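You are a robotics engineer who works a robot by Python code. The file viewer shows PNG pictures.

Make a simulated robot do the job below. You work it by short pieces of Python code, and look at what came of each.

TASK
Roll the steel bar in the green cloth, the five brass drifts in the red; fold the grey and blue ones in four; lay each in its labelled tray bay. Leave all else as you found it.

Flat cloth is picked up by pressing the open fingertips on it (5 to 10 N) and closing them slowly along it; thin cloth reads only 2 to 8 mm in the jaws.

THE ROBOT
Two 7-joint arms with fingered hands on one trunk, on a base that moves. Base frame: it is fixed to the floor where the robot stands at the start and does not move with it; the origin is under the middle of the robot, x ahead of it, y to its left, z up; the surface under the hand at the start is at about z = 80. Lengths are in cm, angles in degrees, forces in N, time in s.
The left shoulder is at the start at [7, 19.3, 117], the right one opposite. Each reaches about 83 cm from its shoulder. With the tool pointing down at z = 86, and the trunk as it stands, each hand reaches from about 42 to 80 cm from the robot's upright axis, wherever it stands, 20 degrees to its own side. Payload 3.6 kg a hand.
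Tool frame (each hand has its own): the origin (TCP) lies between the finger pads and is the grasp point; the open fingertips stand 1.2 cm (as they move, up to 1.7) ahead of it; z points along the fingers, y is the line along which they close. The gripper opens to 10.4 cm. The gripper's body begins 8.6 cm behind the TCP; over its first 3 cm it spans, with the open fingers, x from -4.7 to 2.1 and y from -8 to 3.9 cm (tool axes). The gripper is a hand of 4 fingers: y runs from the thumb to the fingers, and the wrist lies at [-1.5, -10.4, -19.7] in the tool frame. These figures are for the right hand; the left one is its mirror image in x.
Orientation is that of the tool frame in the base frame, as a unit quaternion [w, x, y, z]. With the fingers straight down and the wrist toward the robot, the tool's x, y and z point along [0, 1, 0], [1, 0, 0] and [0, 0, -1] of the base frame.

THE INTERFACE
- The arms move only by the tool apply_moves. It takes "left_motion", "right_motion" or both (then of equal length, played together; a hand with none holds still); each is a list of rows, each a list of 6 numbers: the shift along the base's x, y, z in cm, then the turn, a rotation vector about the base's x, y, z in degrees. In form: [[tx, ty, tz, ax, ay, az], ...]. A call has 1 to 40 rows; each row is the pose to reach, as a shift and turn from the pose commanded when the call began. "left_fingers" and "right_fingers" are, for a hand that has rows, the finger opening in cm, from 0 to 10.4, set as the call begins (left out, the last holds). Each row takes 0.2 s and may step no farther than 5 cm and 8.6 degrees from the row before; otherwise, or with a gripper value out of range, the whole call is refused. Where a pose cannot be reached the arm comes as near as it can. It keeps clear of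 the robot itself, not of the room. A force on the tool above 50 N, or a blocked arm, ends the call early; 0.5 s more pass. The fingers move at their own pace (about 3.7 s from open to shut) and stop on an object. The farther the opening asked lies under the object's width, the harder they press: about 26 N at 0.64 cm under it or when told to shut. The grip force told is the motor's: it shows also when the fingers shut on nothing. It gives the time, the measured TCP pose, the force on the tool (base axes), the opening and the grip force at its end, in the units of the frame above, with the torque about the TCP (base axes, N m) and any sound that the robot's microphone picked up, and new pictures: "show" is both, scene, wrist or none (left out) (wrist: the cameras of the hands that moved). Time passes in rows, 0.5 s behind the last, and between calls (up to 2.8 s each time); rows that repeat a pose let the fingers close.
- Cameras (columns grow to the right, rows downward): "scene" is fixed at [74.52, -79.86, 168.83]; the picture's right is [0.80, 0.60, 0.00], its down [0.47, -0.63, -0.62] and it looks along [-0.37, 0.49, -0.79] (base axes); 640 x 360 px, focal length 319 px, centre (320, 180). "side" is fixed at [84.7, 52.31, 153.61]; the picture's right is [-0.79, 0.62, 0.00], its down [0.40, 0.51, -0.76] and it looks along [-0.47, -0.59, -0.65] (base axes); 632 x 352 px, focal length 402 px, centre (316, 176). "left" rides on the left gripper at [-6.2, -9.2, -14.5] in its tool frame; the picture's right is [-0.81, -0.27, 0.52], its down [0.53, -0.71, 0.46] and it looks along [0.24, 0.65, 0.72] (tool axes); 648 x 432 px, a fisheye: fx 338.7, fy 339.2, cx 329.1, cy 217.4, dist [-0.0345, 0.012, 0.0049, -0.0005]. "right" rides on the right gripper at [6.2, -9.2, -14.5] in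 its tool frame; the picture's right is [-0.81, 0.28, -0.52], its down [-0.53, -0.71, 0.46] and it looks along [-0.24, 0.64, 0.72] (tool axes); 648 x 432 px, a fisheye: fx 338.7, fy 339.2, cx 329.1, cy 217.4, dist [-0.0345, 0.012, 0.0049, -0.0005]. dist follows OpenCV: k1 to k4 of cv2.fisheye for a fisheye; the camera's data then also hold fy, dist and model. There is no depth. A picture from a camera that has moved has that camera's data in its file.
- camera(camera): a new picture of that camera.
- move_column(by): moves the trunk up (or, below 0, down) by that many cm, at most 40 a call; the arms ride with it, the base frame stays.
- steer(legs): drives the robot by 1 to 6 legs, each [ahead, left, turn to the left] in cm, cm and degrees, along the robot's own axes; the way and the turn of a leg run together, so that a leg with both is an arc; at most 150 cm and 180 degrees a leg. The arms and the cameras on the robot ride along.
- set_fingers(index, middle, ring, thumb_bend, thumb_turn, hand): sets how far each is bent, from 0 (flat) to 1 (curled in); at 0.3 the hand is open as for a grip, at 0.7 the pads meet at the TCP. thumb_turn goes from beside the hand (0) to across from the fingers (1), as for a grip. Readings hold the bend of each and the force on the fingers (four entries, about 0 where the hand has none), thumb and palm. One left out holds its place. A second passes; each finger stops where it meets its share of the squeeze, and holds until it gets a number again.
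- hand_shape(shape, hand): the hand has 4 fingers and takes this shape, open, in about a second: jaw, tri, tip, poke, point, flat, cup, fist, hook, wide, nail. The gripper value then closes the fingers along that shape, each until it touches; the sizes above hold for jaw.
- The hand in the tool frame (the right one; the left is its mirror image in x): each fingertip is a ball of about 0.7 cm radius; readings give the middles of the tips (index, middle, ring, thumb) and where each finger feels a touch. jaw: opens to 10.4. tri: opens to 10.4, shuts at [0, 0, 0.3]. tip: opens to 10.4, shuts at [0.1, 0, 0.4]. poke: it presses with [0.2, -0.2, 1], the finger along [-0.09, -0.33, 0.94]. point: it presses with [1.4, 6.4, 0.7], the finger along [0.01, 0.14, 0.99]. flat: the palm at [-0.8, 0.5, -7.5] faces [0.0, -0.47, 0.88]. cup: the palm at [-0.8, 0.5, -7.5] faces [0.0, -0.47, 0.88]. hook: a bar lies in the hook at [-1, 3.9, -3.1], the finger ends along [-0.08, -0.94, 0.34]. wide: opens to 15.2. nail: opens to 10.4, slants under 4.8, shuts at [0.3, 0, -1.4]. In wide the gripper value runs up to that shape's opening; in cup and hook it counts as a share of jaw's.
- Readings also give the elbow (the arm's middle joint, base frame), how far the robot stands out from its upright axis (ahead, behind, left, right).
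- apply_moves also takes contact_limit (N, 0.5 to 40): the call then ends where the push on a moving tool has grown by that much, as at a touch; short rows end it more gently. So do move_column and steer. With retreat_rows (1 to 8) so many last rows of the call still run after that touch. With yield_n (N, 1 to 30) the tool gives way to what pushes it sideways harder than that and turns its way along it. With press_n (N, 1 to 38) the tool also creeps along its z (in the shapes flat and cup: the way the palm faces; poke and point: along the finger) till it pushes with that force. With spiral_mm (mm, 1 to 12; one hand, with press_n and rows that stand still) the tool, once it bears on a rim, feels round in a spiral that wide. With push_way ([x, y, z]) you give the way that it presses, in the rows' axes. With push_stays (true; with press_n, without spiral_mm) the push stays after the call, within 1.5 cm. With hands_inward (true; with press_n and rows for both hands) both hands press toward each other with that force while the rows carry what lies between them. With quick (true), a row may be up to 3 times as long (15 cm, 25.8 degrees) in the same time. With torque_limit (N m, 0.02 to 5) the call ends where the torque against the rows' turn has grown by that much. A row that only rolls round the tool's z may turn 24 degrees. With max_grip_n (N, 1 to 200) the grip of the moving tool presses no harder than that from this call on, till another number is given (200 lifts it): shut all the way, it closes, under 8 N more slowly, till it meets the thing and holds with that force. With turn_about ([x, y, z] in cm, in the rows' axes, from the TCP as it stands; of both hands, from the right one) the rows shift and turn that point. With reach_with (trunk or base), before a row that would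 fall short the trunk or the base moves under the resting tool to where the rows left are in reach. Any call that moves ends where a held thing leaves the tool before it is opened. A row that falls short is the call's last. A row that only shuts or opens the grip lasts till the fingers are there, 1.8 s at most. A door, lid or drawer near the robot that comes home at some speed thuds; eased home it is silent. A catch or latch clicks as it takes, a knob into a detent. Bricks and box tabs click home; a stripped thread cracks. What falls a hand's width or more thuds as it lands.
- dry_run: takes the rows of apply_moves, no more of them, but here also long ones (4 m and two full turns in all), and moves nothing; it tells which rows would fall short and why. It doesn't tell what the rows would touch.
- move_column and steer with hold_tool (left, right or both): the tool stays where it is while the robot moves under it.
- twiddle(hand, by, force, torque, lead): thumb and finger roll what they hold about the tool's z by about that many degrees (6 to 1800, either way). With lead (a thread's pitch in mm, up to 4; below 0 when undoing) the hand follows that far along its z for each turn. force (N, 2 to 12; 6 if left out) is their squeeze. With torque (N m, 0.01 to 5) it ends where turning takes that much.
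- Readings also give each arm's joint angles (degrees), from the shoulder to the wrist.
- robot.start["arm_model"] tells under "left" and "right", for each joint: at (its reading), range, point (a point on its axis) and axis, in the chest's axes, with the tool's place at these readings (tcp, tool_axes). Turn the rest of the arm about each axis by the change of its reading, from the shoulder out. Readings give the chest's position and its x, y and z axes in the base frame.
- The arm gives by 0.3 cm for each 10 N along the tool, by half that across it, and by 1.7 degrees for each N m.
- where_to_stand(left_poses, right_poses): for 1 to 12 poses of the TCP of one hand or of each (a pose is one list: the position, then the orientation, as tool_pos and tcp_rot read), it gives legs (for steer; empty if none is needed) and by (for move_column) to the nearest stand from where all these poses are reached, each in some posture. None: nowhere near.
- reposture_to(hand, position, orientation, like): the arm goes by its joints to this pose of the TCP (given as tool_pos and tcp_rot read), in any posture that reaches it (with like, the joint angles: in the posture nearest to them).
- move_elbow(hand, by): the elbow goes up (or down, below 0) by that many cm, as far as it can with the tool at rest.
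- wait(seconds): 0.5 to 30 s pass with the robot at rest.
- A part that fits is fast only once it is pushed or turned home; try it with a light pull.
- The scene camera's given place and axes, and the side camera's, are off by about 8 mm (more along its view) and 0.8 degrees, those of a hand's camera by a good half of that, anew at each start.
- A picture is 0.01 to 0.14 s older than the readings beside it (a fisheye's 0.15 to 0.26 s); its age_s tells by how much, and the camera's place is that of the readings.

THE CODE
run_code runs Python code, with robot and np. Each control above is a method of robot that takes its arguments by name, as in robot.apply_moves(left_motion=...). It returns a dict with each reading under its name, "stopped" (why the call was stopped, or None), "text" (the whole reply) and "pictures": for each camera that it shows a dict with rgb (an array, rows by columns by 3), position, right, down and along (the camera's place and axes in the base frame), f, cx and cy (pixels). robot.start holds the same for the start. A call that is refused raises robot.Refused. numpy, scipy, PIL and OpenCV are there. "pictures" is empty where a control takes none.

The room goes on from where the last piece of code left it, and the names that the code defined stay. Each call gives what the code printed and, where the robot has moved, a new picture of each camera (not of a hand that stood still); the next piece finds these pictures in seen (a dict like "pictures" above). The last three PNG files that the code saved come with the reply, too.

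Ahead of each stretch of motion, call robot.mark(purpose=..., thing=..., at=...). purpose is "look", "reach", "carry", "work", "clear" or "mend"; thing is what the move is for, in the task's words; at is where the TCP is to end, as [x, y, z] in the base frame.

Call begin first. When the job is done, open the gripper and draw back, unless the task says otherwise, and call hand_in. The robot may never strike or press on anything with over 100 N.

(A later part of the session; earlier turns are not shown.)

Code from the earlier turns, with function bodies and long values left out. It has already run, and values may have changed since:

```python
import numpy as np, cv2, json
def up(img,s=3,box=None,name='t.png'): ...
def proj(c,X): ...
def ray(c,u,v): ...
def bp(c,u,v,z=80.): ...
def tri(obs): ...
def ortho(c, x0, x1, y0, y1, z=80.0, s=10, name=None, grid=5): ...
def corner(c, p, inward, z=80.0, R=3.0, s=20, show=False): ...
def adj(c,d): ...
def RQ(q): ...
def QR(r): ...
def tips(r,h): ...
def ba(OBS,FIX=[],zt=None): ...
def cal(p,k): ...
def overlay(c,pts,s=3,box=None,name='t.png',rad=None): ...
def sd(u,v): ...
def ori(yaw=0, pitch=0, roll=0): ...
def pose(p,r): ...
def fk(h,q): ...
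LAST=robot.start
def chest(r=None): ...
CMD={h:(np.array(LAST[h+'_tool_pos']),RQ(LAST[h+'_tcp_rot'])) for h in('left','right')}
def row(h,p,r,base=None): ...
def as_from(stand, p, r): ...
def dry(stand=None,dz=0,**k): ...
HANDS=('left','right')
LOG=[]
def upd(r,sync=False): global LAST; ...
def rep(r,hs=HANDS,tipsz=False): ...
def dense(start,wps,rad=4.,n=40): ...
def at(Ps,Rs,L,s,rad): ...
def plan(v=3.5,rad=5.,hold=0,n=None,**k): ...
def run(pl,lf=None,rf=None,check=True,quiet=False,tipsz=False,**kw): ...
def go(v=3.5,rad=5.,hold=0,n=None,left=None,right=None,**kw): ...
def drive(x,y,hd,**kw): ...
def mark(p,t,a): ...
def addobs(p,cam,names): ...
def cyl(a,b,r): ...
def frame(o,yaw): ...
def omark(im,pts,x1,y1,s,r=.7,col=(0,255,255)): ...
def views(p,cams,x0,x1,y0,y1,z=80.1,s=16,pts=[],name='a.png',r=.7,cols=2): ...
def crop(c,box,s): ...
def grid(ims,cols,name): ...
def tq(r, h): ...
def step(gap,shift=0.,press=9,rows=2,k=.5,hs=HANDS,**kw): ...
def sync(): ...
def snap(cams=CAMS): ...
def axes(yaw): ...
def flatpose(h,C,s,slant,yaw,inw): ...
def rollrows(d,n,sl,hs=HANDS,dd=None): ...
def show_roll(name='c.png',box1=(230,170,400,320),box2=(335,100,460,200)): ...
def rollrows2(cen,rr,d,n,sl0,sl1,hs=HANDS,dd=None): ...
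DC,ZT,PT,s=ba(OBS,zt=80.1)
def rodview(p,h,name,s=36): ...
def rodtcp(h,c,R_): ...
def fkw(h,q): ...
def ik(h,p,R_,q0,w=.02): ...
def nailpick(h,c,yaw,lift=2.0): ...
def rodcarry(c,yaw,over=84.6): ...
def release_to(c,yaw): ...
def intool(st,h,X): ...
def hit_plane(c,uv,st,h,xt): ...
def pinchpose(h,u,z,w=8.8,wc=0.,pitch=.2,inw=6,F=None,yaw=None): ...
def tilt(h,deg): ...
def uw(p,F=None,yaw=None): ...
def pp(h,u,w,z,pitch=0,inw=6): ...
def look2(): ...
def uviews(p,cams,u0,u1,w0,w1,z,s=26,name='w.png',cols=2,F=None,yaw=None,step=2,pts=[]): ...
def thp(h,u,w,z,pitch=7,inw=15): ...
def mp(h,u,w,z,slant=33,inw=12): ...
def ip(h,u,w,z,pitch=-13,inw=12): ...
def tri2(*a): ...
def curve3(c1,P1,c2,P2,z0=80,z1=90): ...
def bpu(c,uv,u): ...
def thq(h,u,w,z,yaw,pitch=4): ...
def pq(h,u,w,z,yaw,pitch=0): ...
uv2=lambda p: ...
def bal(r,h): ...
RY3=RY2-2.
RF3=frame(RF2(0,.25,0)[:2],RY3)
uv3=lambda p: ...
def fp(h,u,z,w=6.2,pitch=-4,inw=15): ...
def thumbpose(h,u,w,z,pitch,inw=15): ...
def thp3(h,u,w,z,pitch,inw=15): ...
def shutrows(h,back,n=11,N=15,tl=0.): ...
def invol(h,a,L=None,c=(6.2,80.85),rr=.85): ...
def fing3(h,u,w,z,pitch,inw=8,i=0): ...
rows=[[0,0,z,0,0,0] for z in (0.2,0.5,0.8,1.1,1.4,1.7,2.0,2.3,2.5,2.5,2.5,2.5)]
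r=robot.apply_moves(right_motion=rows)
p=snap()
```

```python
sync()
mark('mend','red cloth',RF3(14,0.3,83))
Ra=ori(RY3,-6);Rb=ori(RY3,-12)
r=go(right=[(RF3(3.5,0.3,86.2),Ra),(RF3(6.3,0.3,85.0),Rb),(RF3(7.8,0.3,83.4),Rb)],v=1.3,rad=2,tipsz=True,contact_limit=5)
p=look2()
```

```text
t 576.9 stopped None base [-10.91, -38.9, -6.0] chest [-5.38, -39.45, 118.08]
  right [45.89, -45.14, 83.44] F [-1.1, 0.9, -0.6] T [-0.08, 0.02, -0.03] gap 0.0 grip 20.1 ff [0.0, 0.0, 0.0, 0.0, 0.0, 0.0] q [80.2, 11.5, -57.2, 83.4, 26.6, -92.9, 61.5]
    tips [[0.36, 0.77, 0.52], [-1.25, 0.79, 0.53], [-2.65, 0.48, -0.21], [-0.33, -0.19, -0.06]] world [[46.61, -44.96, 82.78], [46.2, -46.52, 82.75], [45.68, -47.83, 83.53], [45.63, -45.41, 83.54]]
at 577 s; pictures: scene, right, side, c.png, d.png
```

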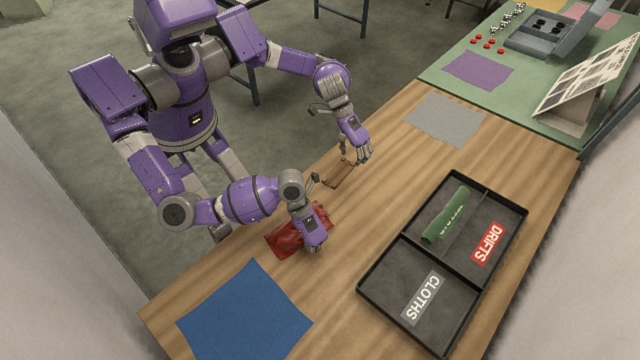

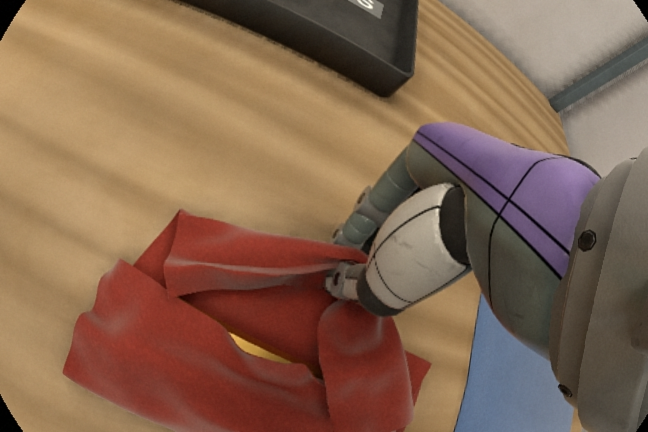

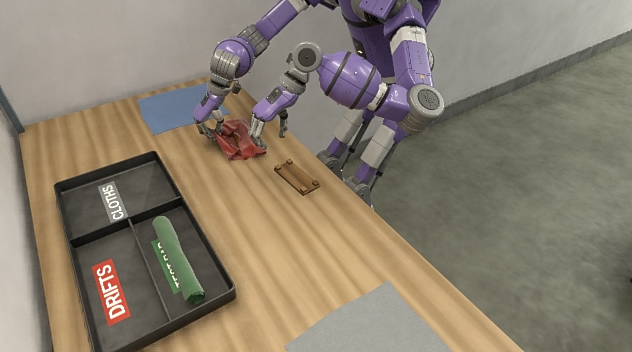

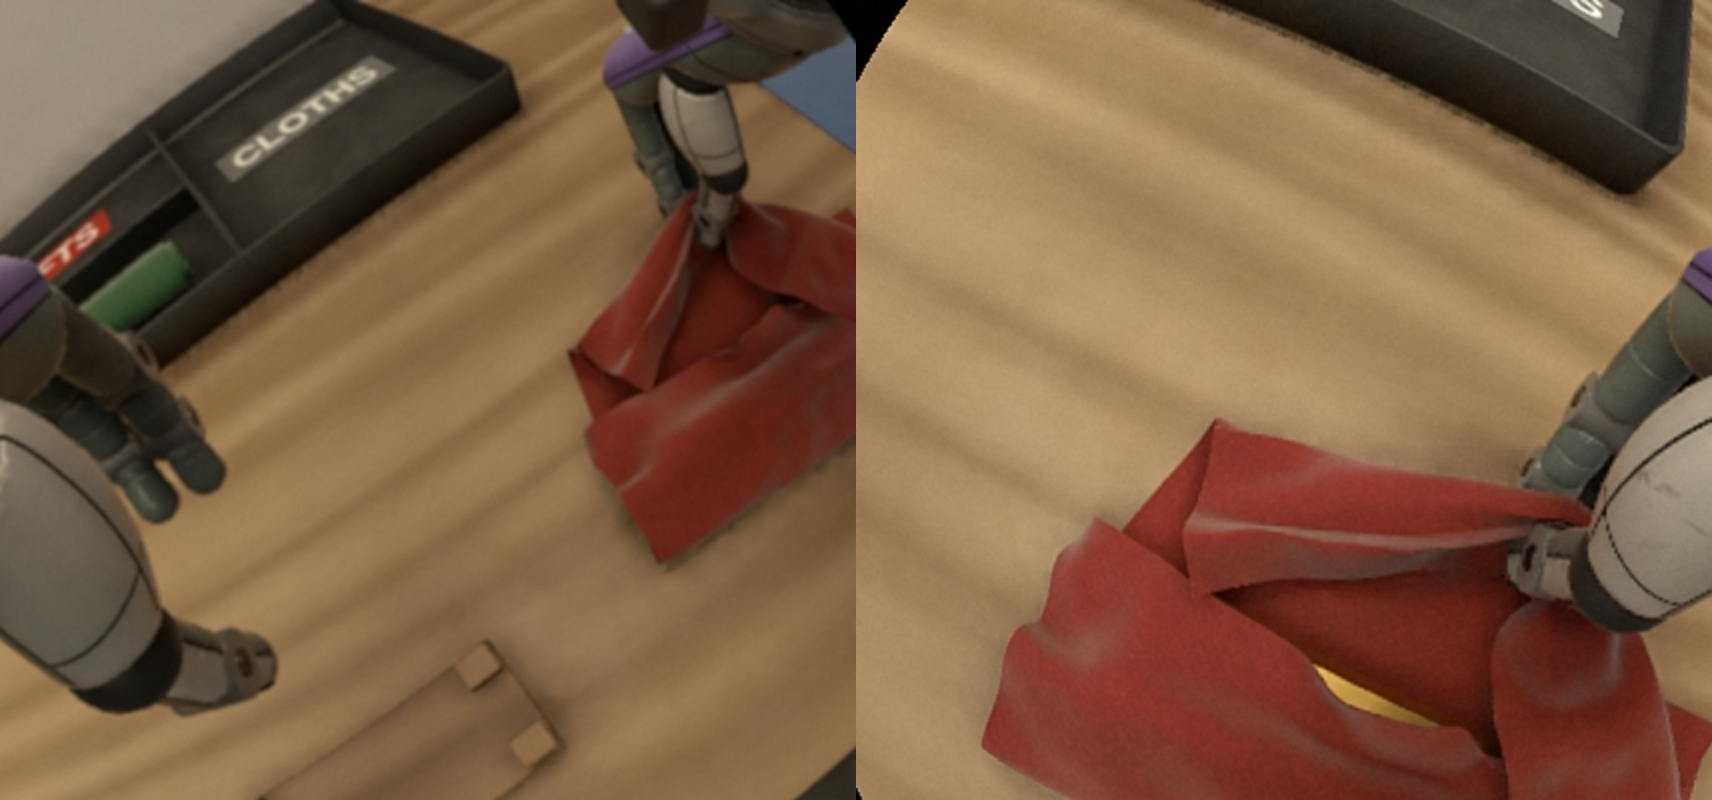

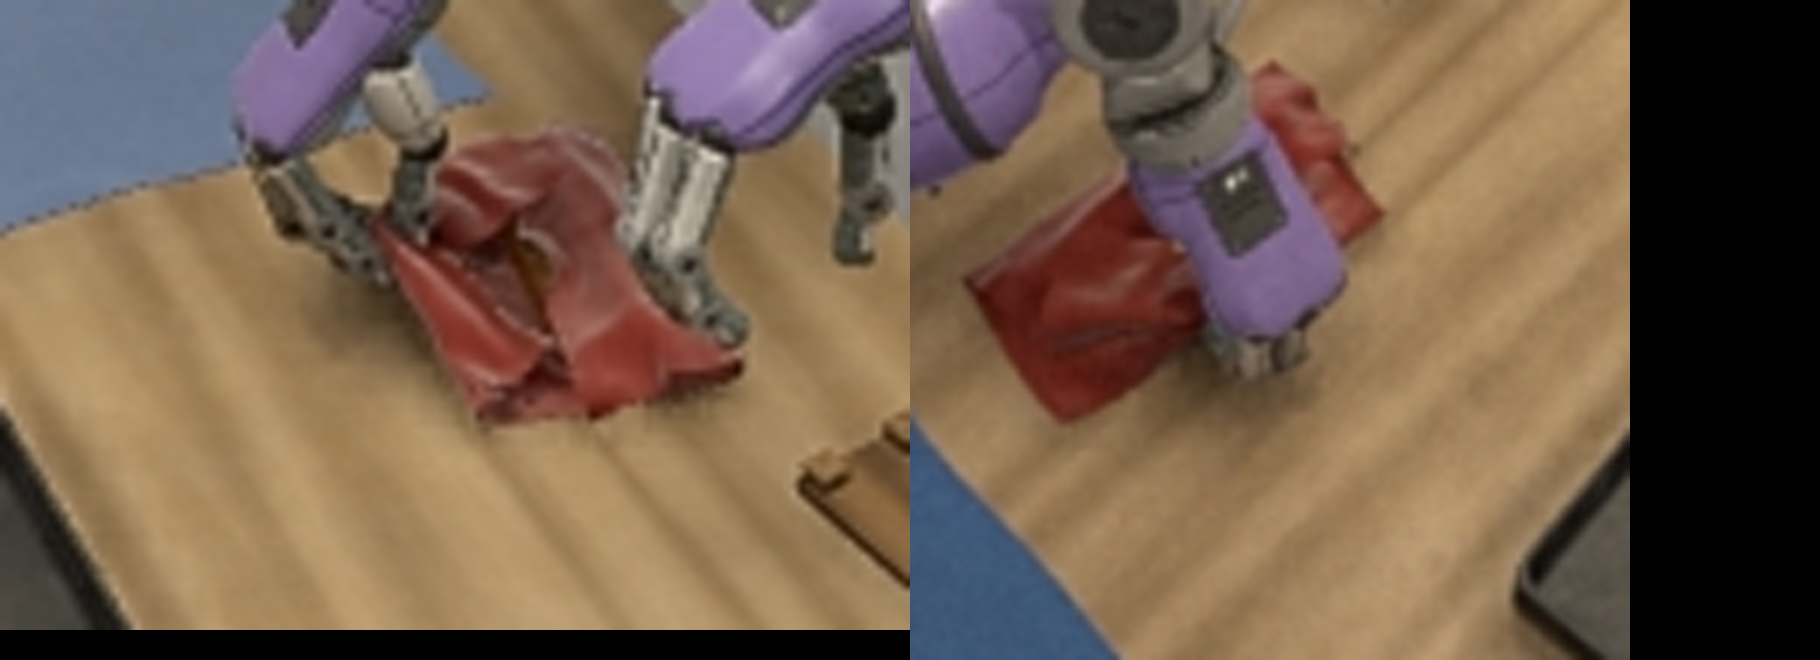

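```python
mark('mend','red cloth',RF3(13.5,0.3,83))
r=go(right=[(RF3(13.3,0.3,83.0),Rb)],v=0.6,tipsz=True,contact_limit=5,rf=0,max_grip_n=2)
p=look2()
```

```text
t 579.9 stopped None base [-10.91, -38.9, -6.0] chest [-5.38, -39.45, 118.07]
  right [51.13, -46.6, 82.97] F [-1.8, 0.7, -0.5] T [-0.04, -0.02, -0.01] gap 0.0 grip 1.8 ff [0.1, 0.1, 0.0, 0.1, 0.0, 0.1] q [84.9, 7.2, -55.6, 66.6, 27.7, -84.6, 54.2]
    tips [[0.73, 0.41, 0.34], [-1.12, 0.47, 0.42], [-2.75, 1.31, 0.02], [-0.13, -0.95, 0.29]] world [[51.64, -45.98, 82.56], [51.19, -47.78, 82.45], [51.63, -49.59, 82.66], [50.14, -46.46, 82.88]]
at 580 s; pictures: scene, right, side, c.png, d.png
```

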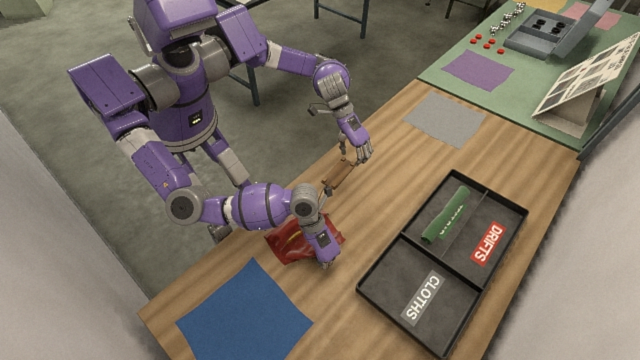

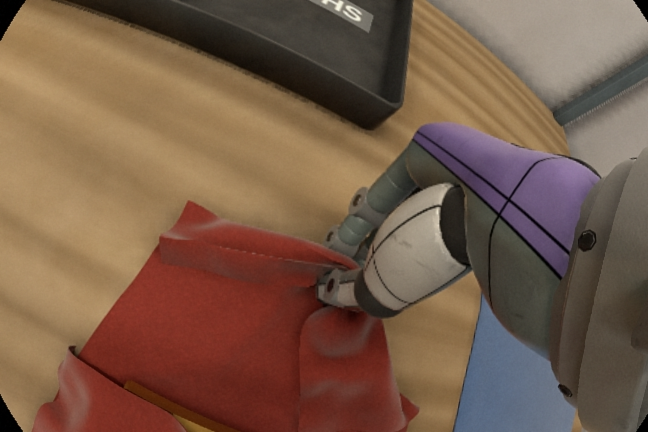

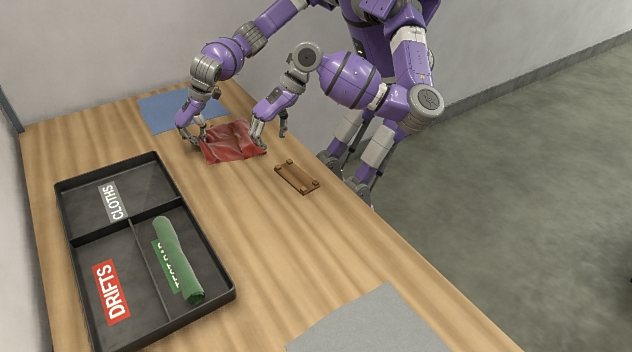

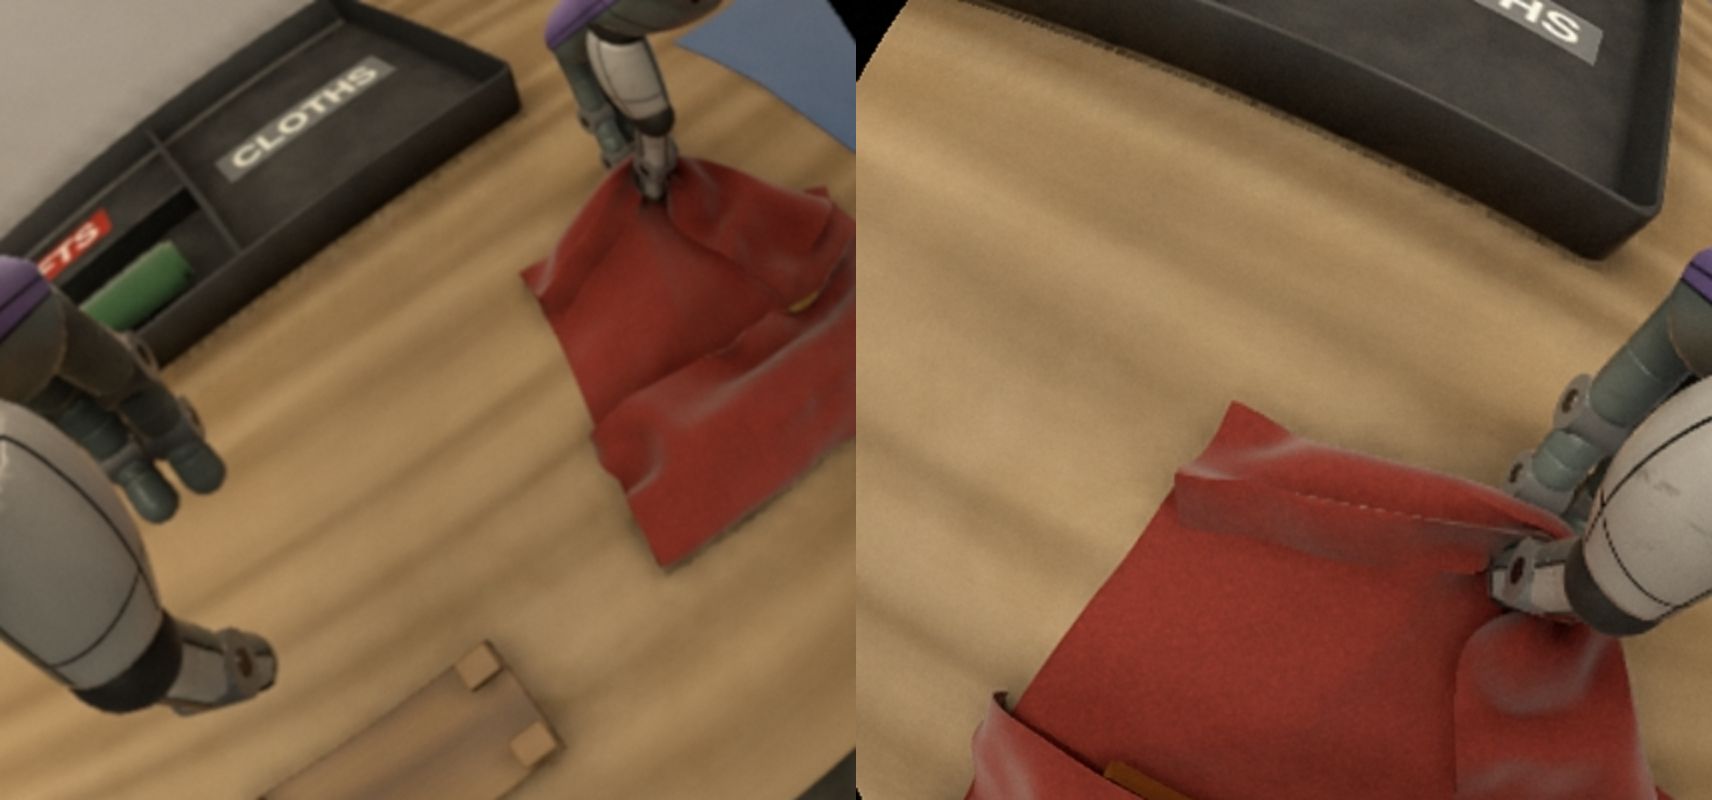

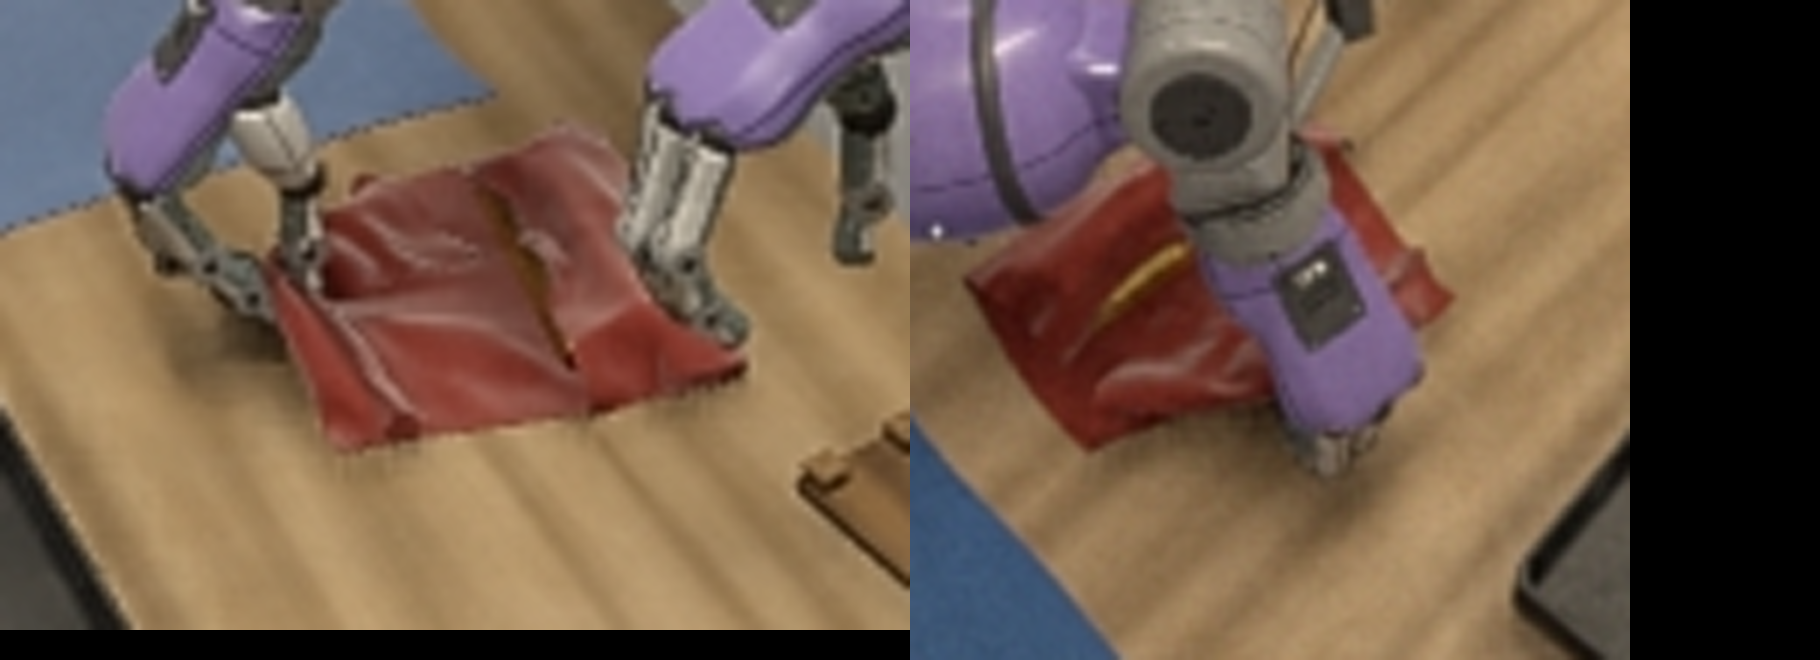

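```python
p=snap()
uviews(p,['right','left','scene','side'],-7,19,-14,14,80.6,s=22,name='w.png',cols=2,F=RF3,yaw=RY3)
grid([crop(p['right'],(30,180,450,432),2.6),crop(p['left'],(470,70,648,290),3.6)],2,'c.png')
```

```text
at 580 s; pictures: w.png
```

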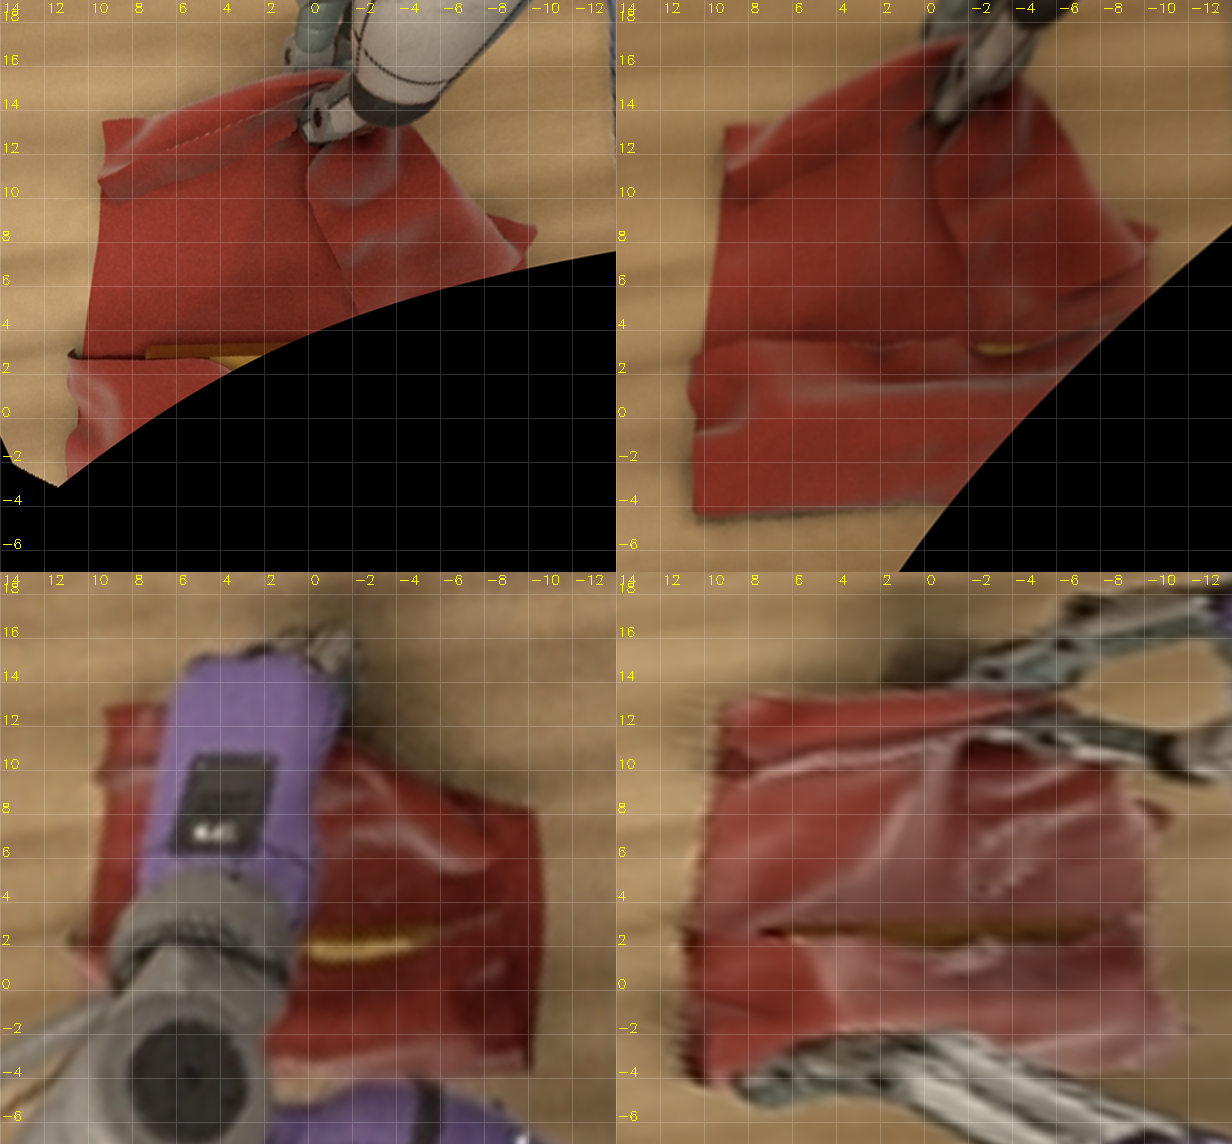

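```python
mark('mend','red cloth',RF3(17,-0.5,82))
r=go(right=[(RF3(16.9,-0.4,82.0),Rb)],v=0.6,tipsz=True,contact_limit=4.5)
p=snap()
uviews(p,['right','left','scene','side'],-7,21,-14,14,80.6,s=21,name='w.png',cols=2,F=RF3,yaw=RY3)
grid([crop(p['right'],(30,180,450,432),2.4),crop(p['side'],(160,100,290,190),7)],2,'c.png')
```

```text
t 582.2 stopped None base [-10.91, -38.9, -6.0] chest [-5.39, -39.45, 118.08]
  right [54.43, -48.24, 82.07] F [-3.3, 1.0, -0.4] T [-0.04, -0.03, -0.01] gap 0.0 grip 1.7 ff [0.0, 0.0, 0.0, 0.0, 0.1, 0.1] q [88.2, 3.9, -54.4, 52.6, 28.5, -77.3, 48.2]
    tips [[0.73, 0.41, 0.34], [-1.12, 0.47, 0.42], [-2.65, 1.73, -0.04], [-0.04, -1.01, 0.26]] world [[54.94, -47.62, 81.66], [54.49, -49.42, 81.55], [55.37, -51.24, 81.73], [53.41, -48.0, 82.02]]
at 583 s; pictures: scene, right, side, w.png
```

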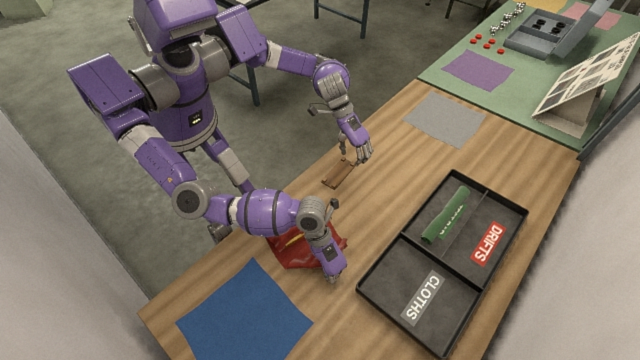

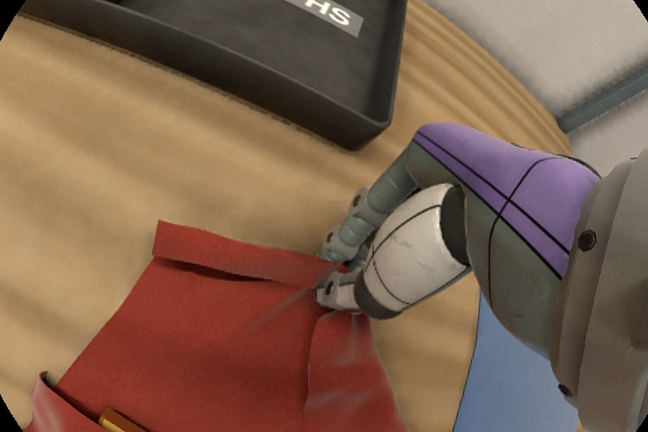

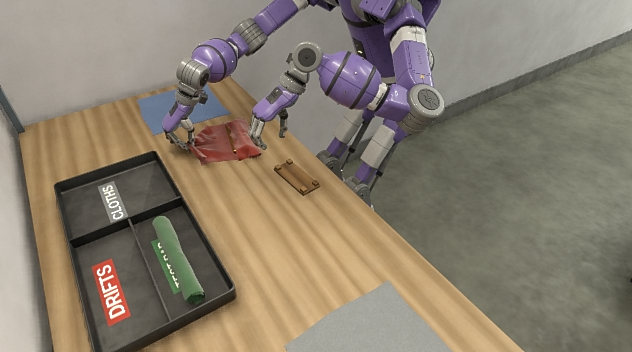

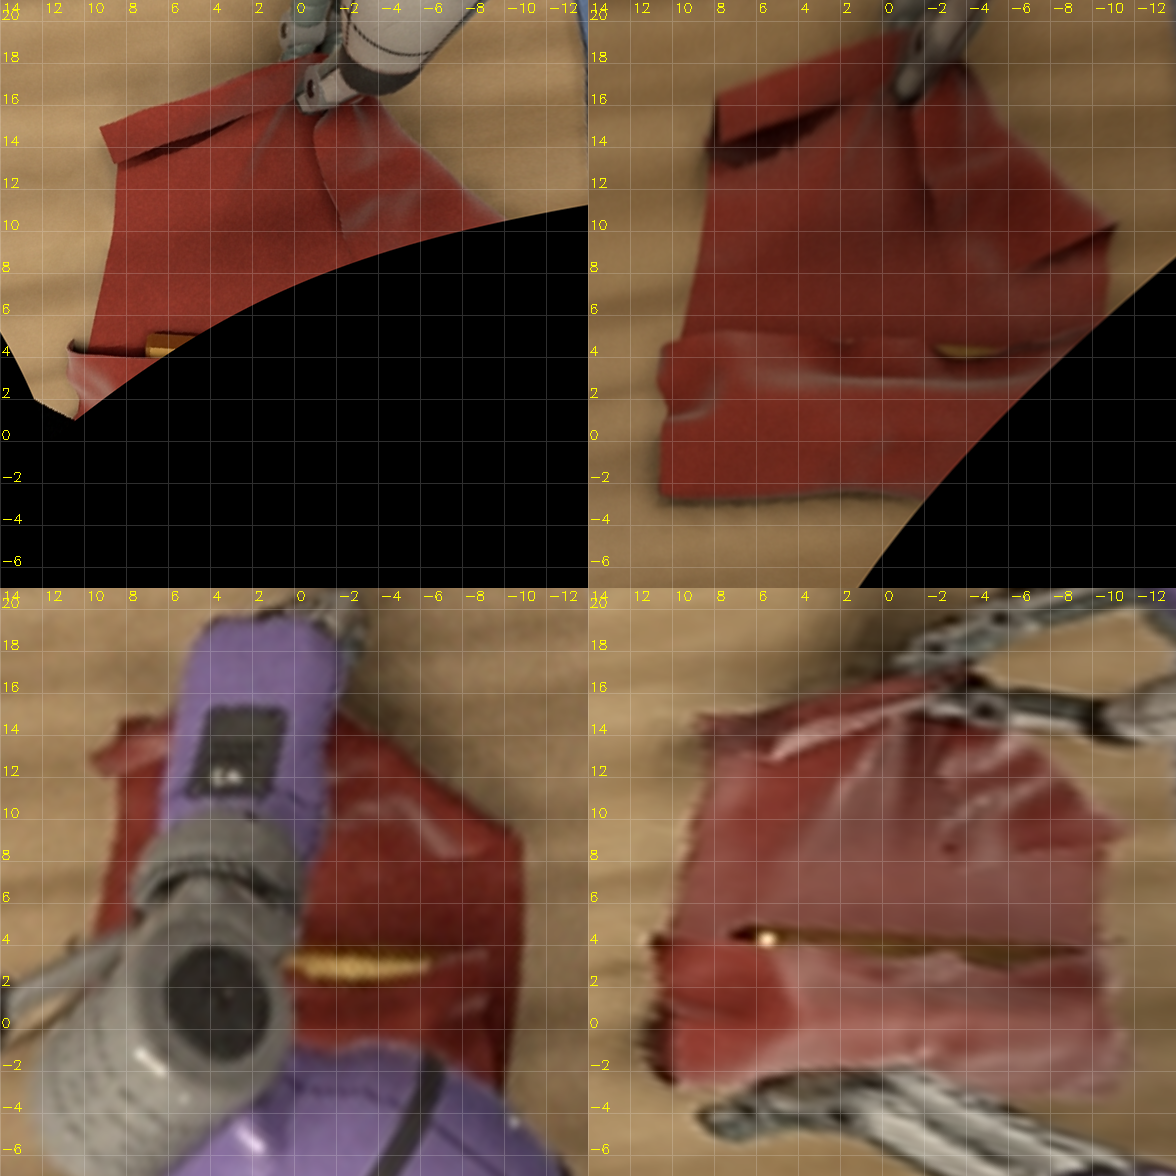

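```python
YL=RY3-3
pa=RF3(1.0,-0.1,87.5);pb=RF3(1.0,-0.1,81.3)
dry(left=[(RF3(1.5,9,91),ori(YL,0)),(pa,ori(YL,0.5)),(pb,ori(YL,0.5)),(RF3(2.9,-0.1,82.1),ori(YL,-17))])
print(LAST['right_elbow'],LAST['left_elbow'])
for h,(pp,R) in (('right',CMD['right']),('left',(pb,ori(YL,0.5))),('left',(RF3(2.9,-0.1,82.1),ori(YL,-17)))):
    s=1 if h=='right' else -1
    print(h,'wrist',np.round(uv3(pp+R.apply([-1.5*s,-10.4,-19.7])),1),'cam',np.round(uv3(pp+R.apply([6.2*s,-9.2,-14.5])),1))
print('r elbow',np.round(uv3(np.array(LAST['right_elbow'])),1))
```

```text
every row is in reach
left fingertips at the last pose, as now bent (base frame): [[43.6, -45.7, 80.8], [44.1, -44.1, 80.8], [44.7, -42.5, 81.2], [38.3, -43.4, 82.7]]
[22.3, -61.4, 103.1] [14.1, 2.8, 103.4]
right wrist [ 10.8  -1.9 103.4] cam [10.9  5.8 98.1]
left wrist [ -9.5   2.  100.9] cam [-8.6 -5.8 95.7]
left wrist [ -1.2   1.6 104. ] cam [-2.  -6.1 98.7]
r elbow [-10.7 -21.6 103.1]
at 583 s; pictures: scene, side
```

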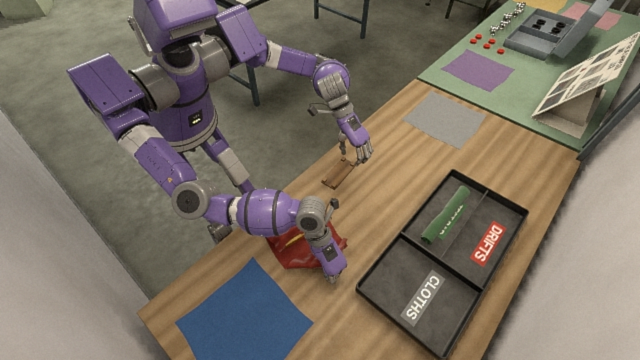

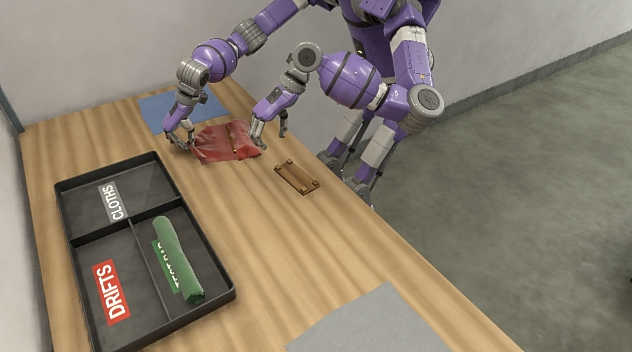

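```python
mark('clear','red cloth',RF3(16.5,-0.4,85))
r=go(right=[(RF3(16.6,-0.4,81.9),Rb)],n=3,rf=2.2,max_grip_n=8,quiet=True)
r=go(right=[(RF3(16.2,-0.4,85.2),ori(RY3,-9))],n=3,quiet=True)
mark('reach','five brass drifts in the red cloth',RF3(1.0,-0.15,85.5))
r=go(right=[(RF3(10,-0.3,87),ori(RY3-1,-4)),(RF3(1.0,-0.15,85.5),ori(RY3-2,0.7))],v=2.6,rf=9.8,tipsz=True)
p=snap()
uviews(p,['right','left','scene','side'],-7,21,-14,14,80.9,s=21,name='w.png',cols=2,F=RF3,yaw=RY3)
grid([crop(p['right'],(60,60,450,432),2.2),crop(p['side'],(160,100,290,190),7)],2,'c.png')
```

```text
t 587.1 stopped None base [-10.91, -38.9, -6.0] chest [-5.36, -39.46, 118.07]
  right [39.24, -43.75, 85.56] F [-0.2, 0.2, 0.1] T [-0.04, -0.02, -0.02] gap 9.32 grip 0.1 ff [0.0, 0.0, 0.1, 0.0, 0.0, 0.0] q [74.2, 16.0, -64.1, 108.5, 12.6, -103.8, 74.9]
    tips [[0.5, 5.49, 0.38], [-1.09, 5.63, 0.4], [-2.66, 5.63, 0.01], [-0.01, -5.75, 0.2]] world [[44.64, -44.88, 85.25], [44.31, -46.45, 85.22], [43.84, -47.95, 85.6], [33.74, -42.07, 85.29]]
at 587 s; pictures: scene, right, side, w.png, c.png
```

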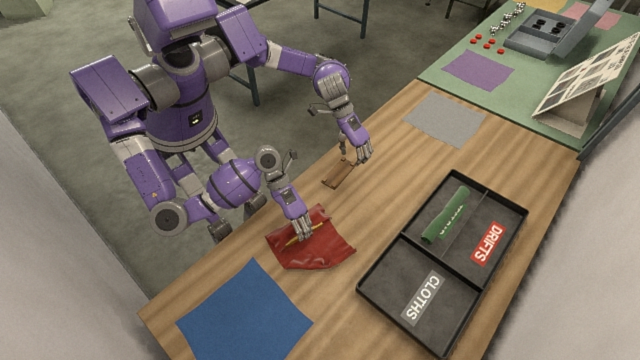

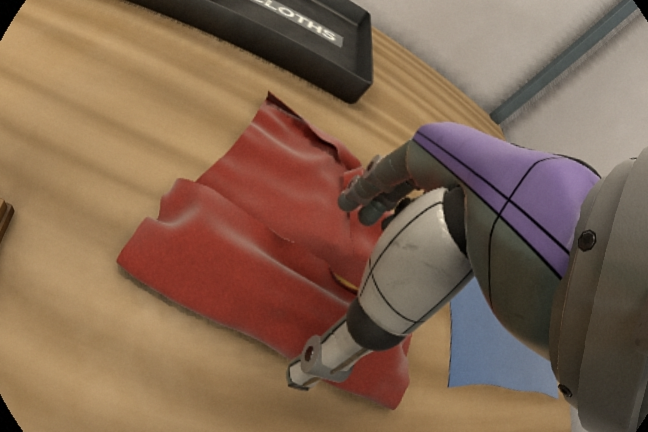

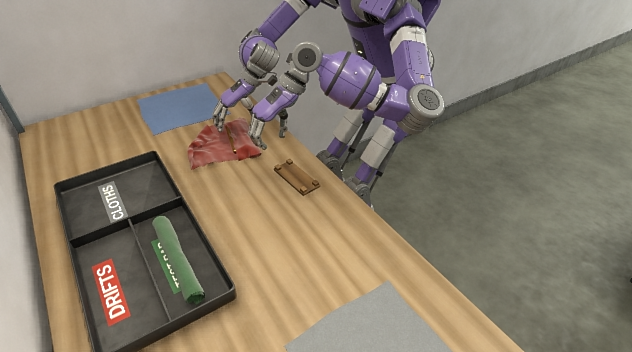

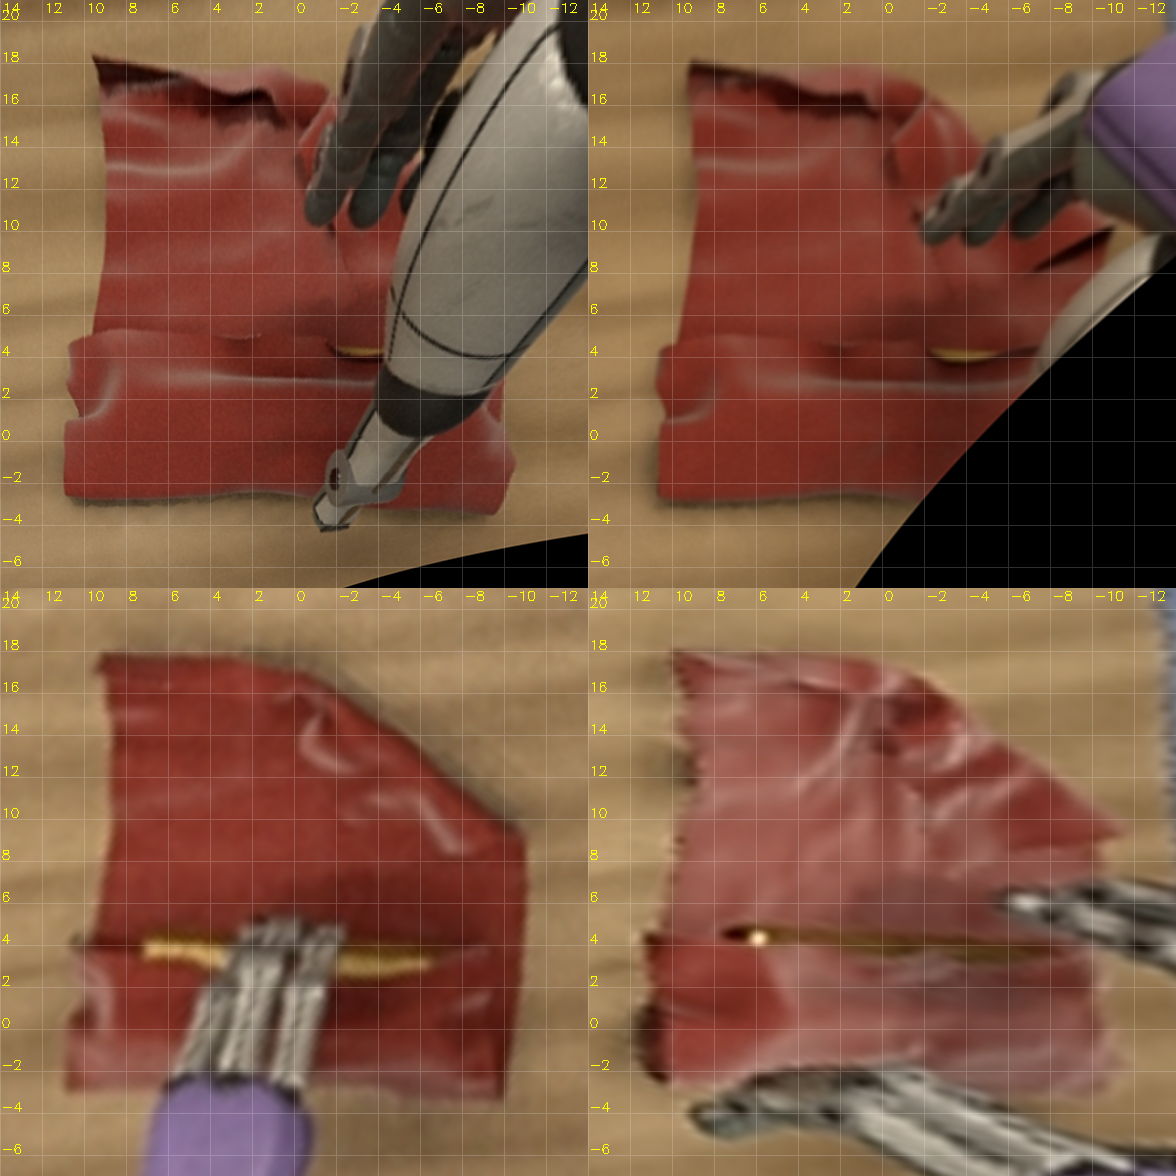

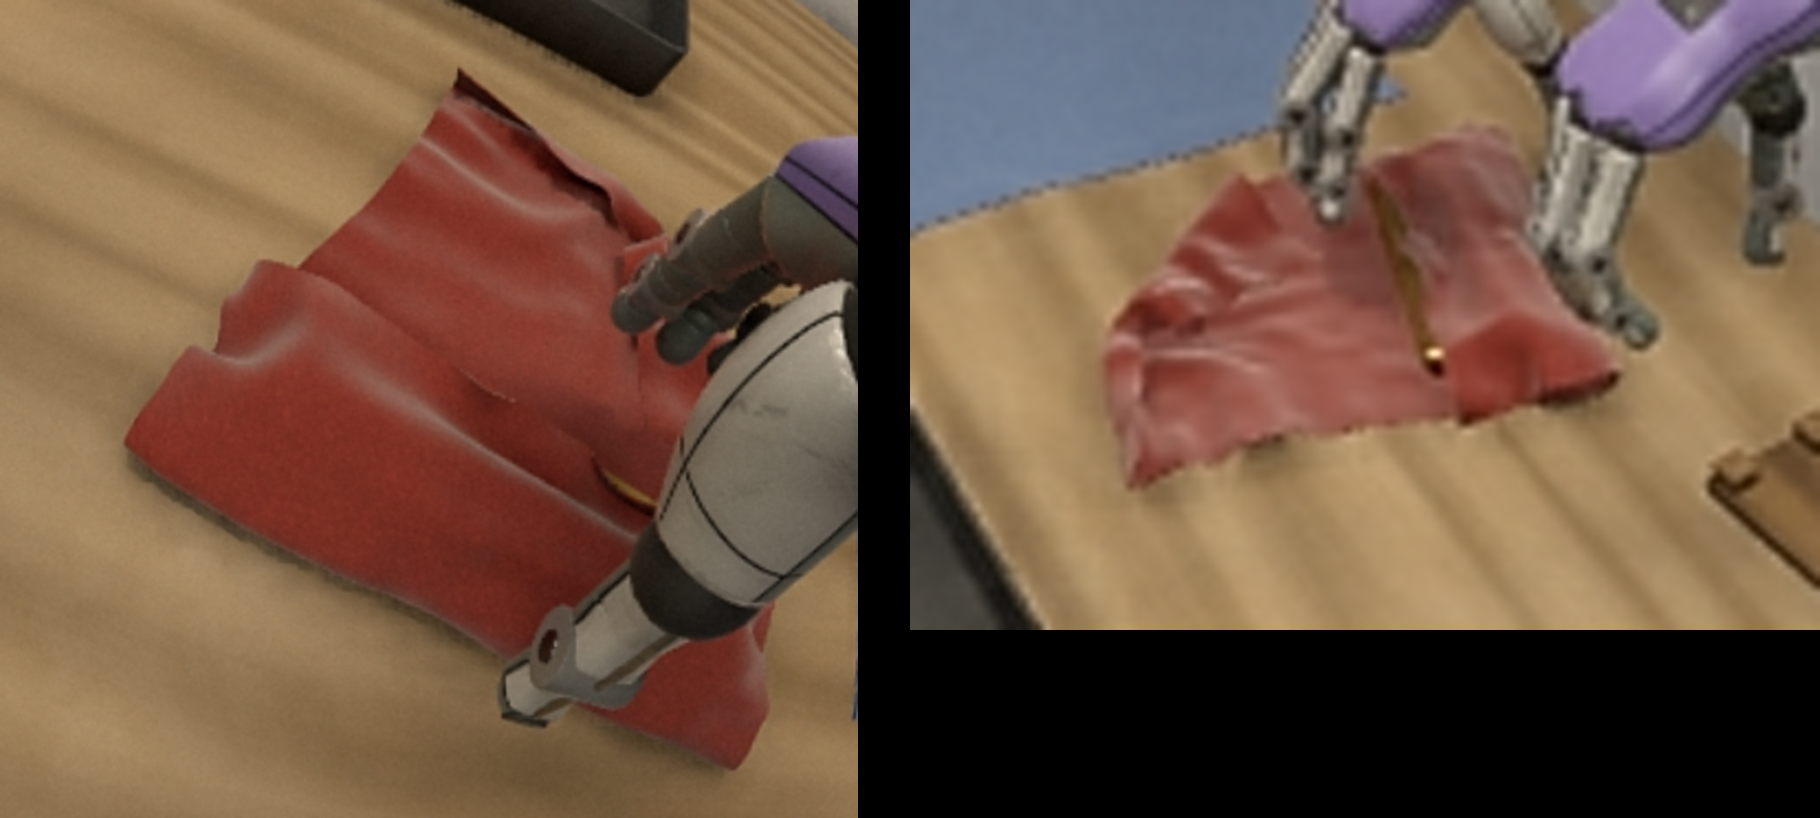

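```python
YR=RY3-2
Uy,Wy=[np.array(a) for a in axes(YR)]
def byfing(Fp,s,pitch,yaw=None):
    R=ori(YR if yaw is None else yaw,pitch);return np.array(Fp)-R.apply([0,s,0.4]),R
mark('work','five brass drifts in the red cloth',RF3(2.7,-0.15,82.1))
r=go(right=[(RF3(0.95,-0.15,81.34),ori(YR,0.6))],n=5,rf=8.8,tipsz=True,contact_limit=4)
Fp=RF3(0.95,-0.15,80.97)+4.38*Uy
sched=[(4.38,0.6),(4.38,0.6),(4.3,-3),(4.15,-6),(3.9,-9),(3.65,-11.5),(3.38,-13),(3.1,-14.2),(2.85,-15.4),(2.65,-16.6),(2.65,-16.6),(2.65,-16.6)]
if not r['stopped']:
    r=run({'right':[byfing(Fp,s,th) for s,th in sched]},rf=3.75,max_grip_n=8,tipsz=True)
    print([np.round(uv3(t),2).tolist() for t in tips(r,'right')],r.get('right_touch'))
p=snap()
uviews(p,['right','left','scene','side'],-7,12,-14,14,81.3,s=24,name='w.png',cols=2,F=RF3,yaw=RY3)
grid([crop(p['right'],(60,100,450,432),2.2),crop(p['side'],(190,105,280,175),10)],2,'c.png')
```

```text
t 589.2 stopped None base [-10.91, -38.9, -6.0] chest [-5.35, -39.46, 117.99]
  right [39.21, -43.8, 81.32] F [-0.1, 0.1, 0.0] T [-0.02, -0.02, -0.01] gap 8.68 grip 0.0 ff [0.0, 0.1, 0.0, 0.1, 0.0, 0.0] q [71.6, 16.8, -67.2, 104.8, 10.1, -97.9, 76.9]
    tips [[0.59, 5.01, 0.41], [-1.08, 5.09, 0.41], [-2.74, 5.18, 0.03], [-0.01, -5.1, 0.31]] world [[44.18, -44.71, 80.95], [43.76, -46.33, 80.95], [43.36, -47.94, 81.32], [34.34, -42.31, 80.97]]
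t 596.7 stopped None base [-10.91, -38.9, -6.0] chest [-5.35, -39.46, 117.99]
  right [41.02, -44.41, 82.18] F [-0.4, 0.0, 0.0] T [-0.03, -0.07, -0.01] gap 3.85 grip 0.0 ff [0.0, 0.0, 0.1, 0.0, 0.1, 0.0] q [76.2, 13.1, -57.4, 91.3, 28.2, -99.2, 66.4]
    tips [[0.6, 2.62, 0.38], [-1.13, 2.58, 0.31], [-2.68, 2.56, 0.01], [0.05, -2.73, 0.31]] world [[43.5, -44.54, 81.07], [42.97, -46.19, 81.15], [42.58, -47.69, 81.45], [38.45, -43.57, 82.66]]
[[5.22, 0.27, 81.07], [5.16, -1.46, 81.15], [5.18, -3.01, 81.45], [0.1, -0.14, 82.66]] None
at 597 s; pictures: scene, right, side, w.png, c.png
```

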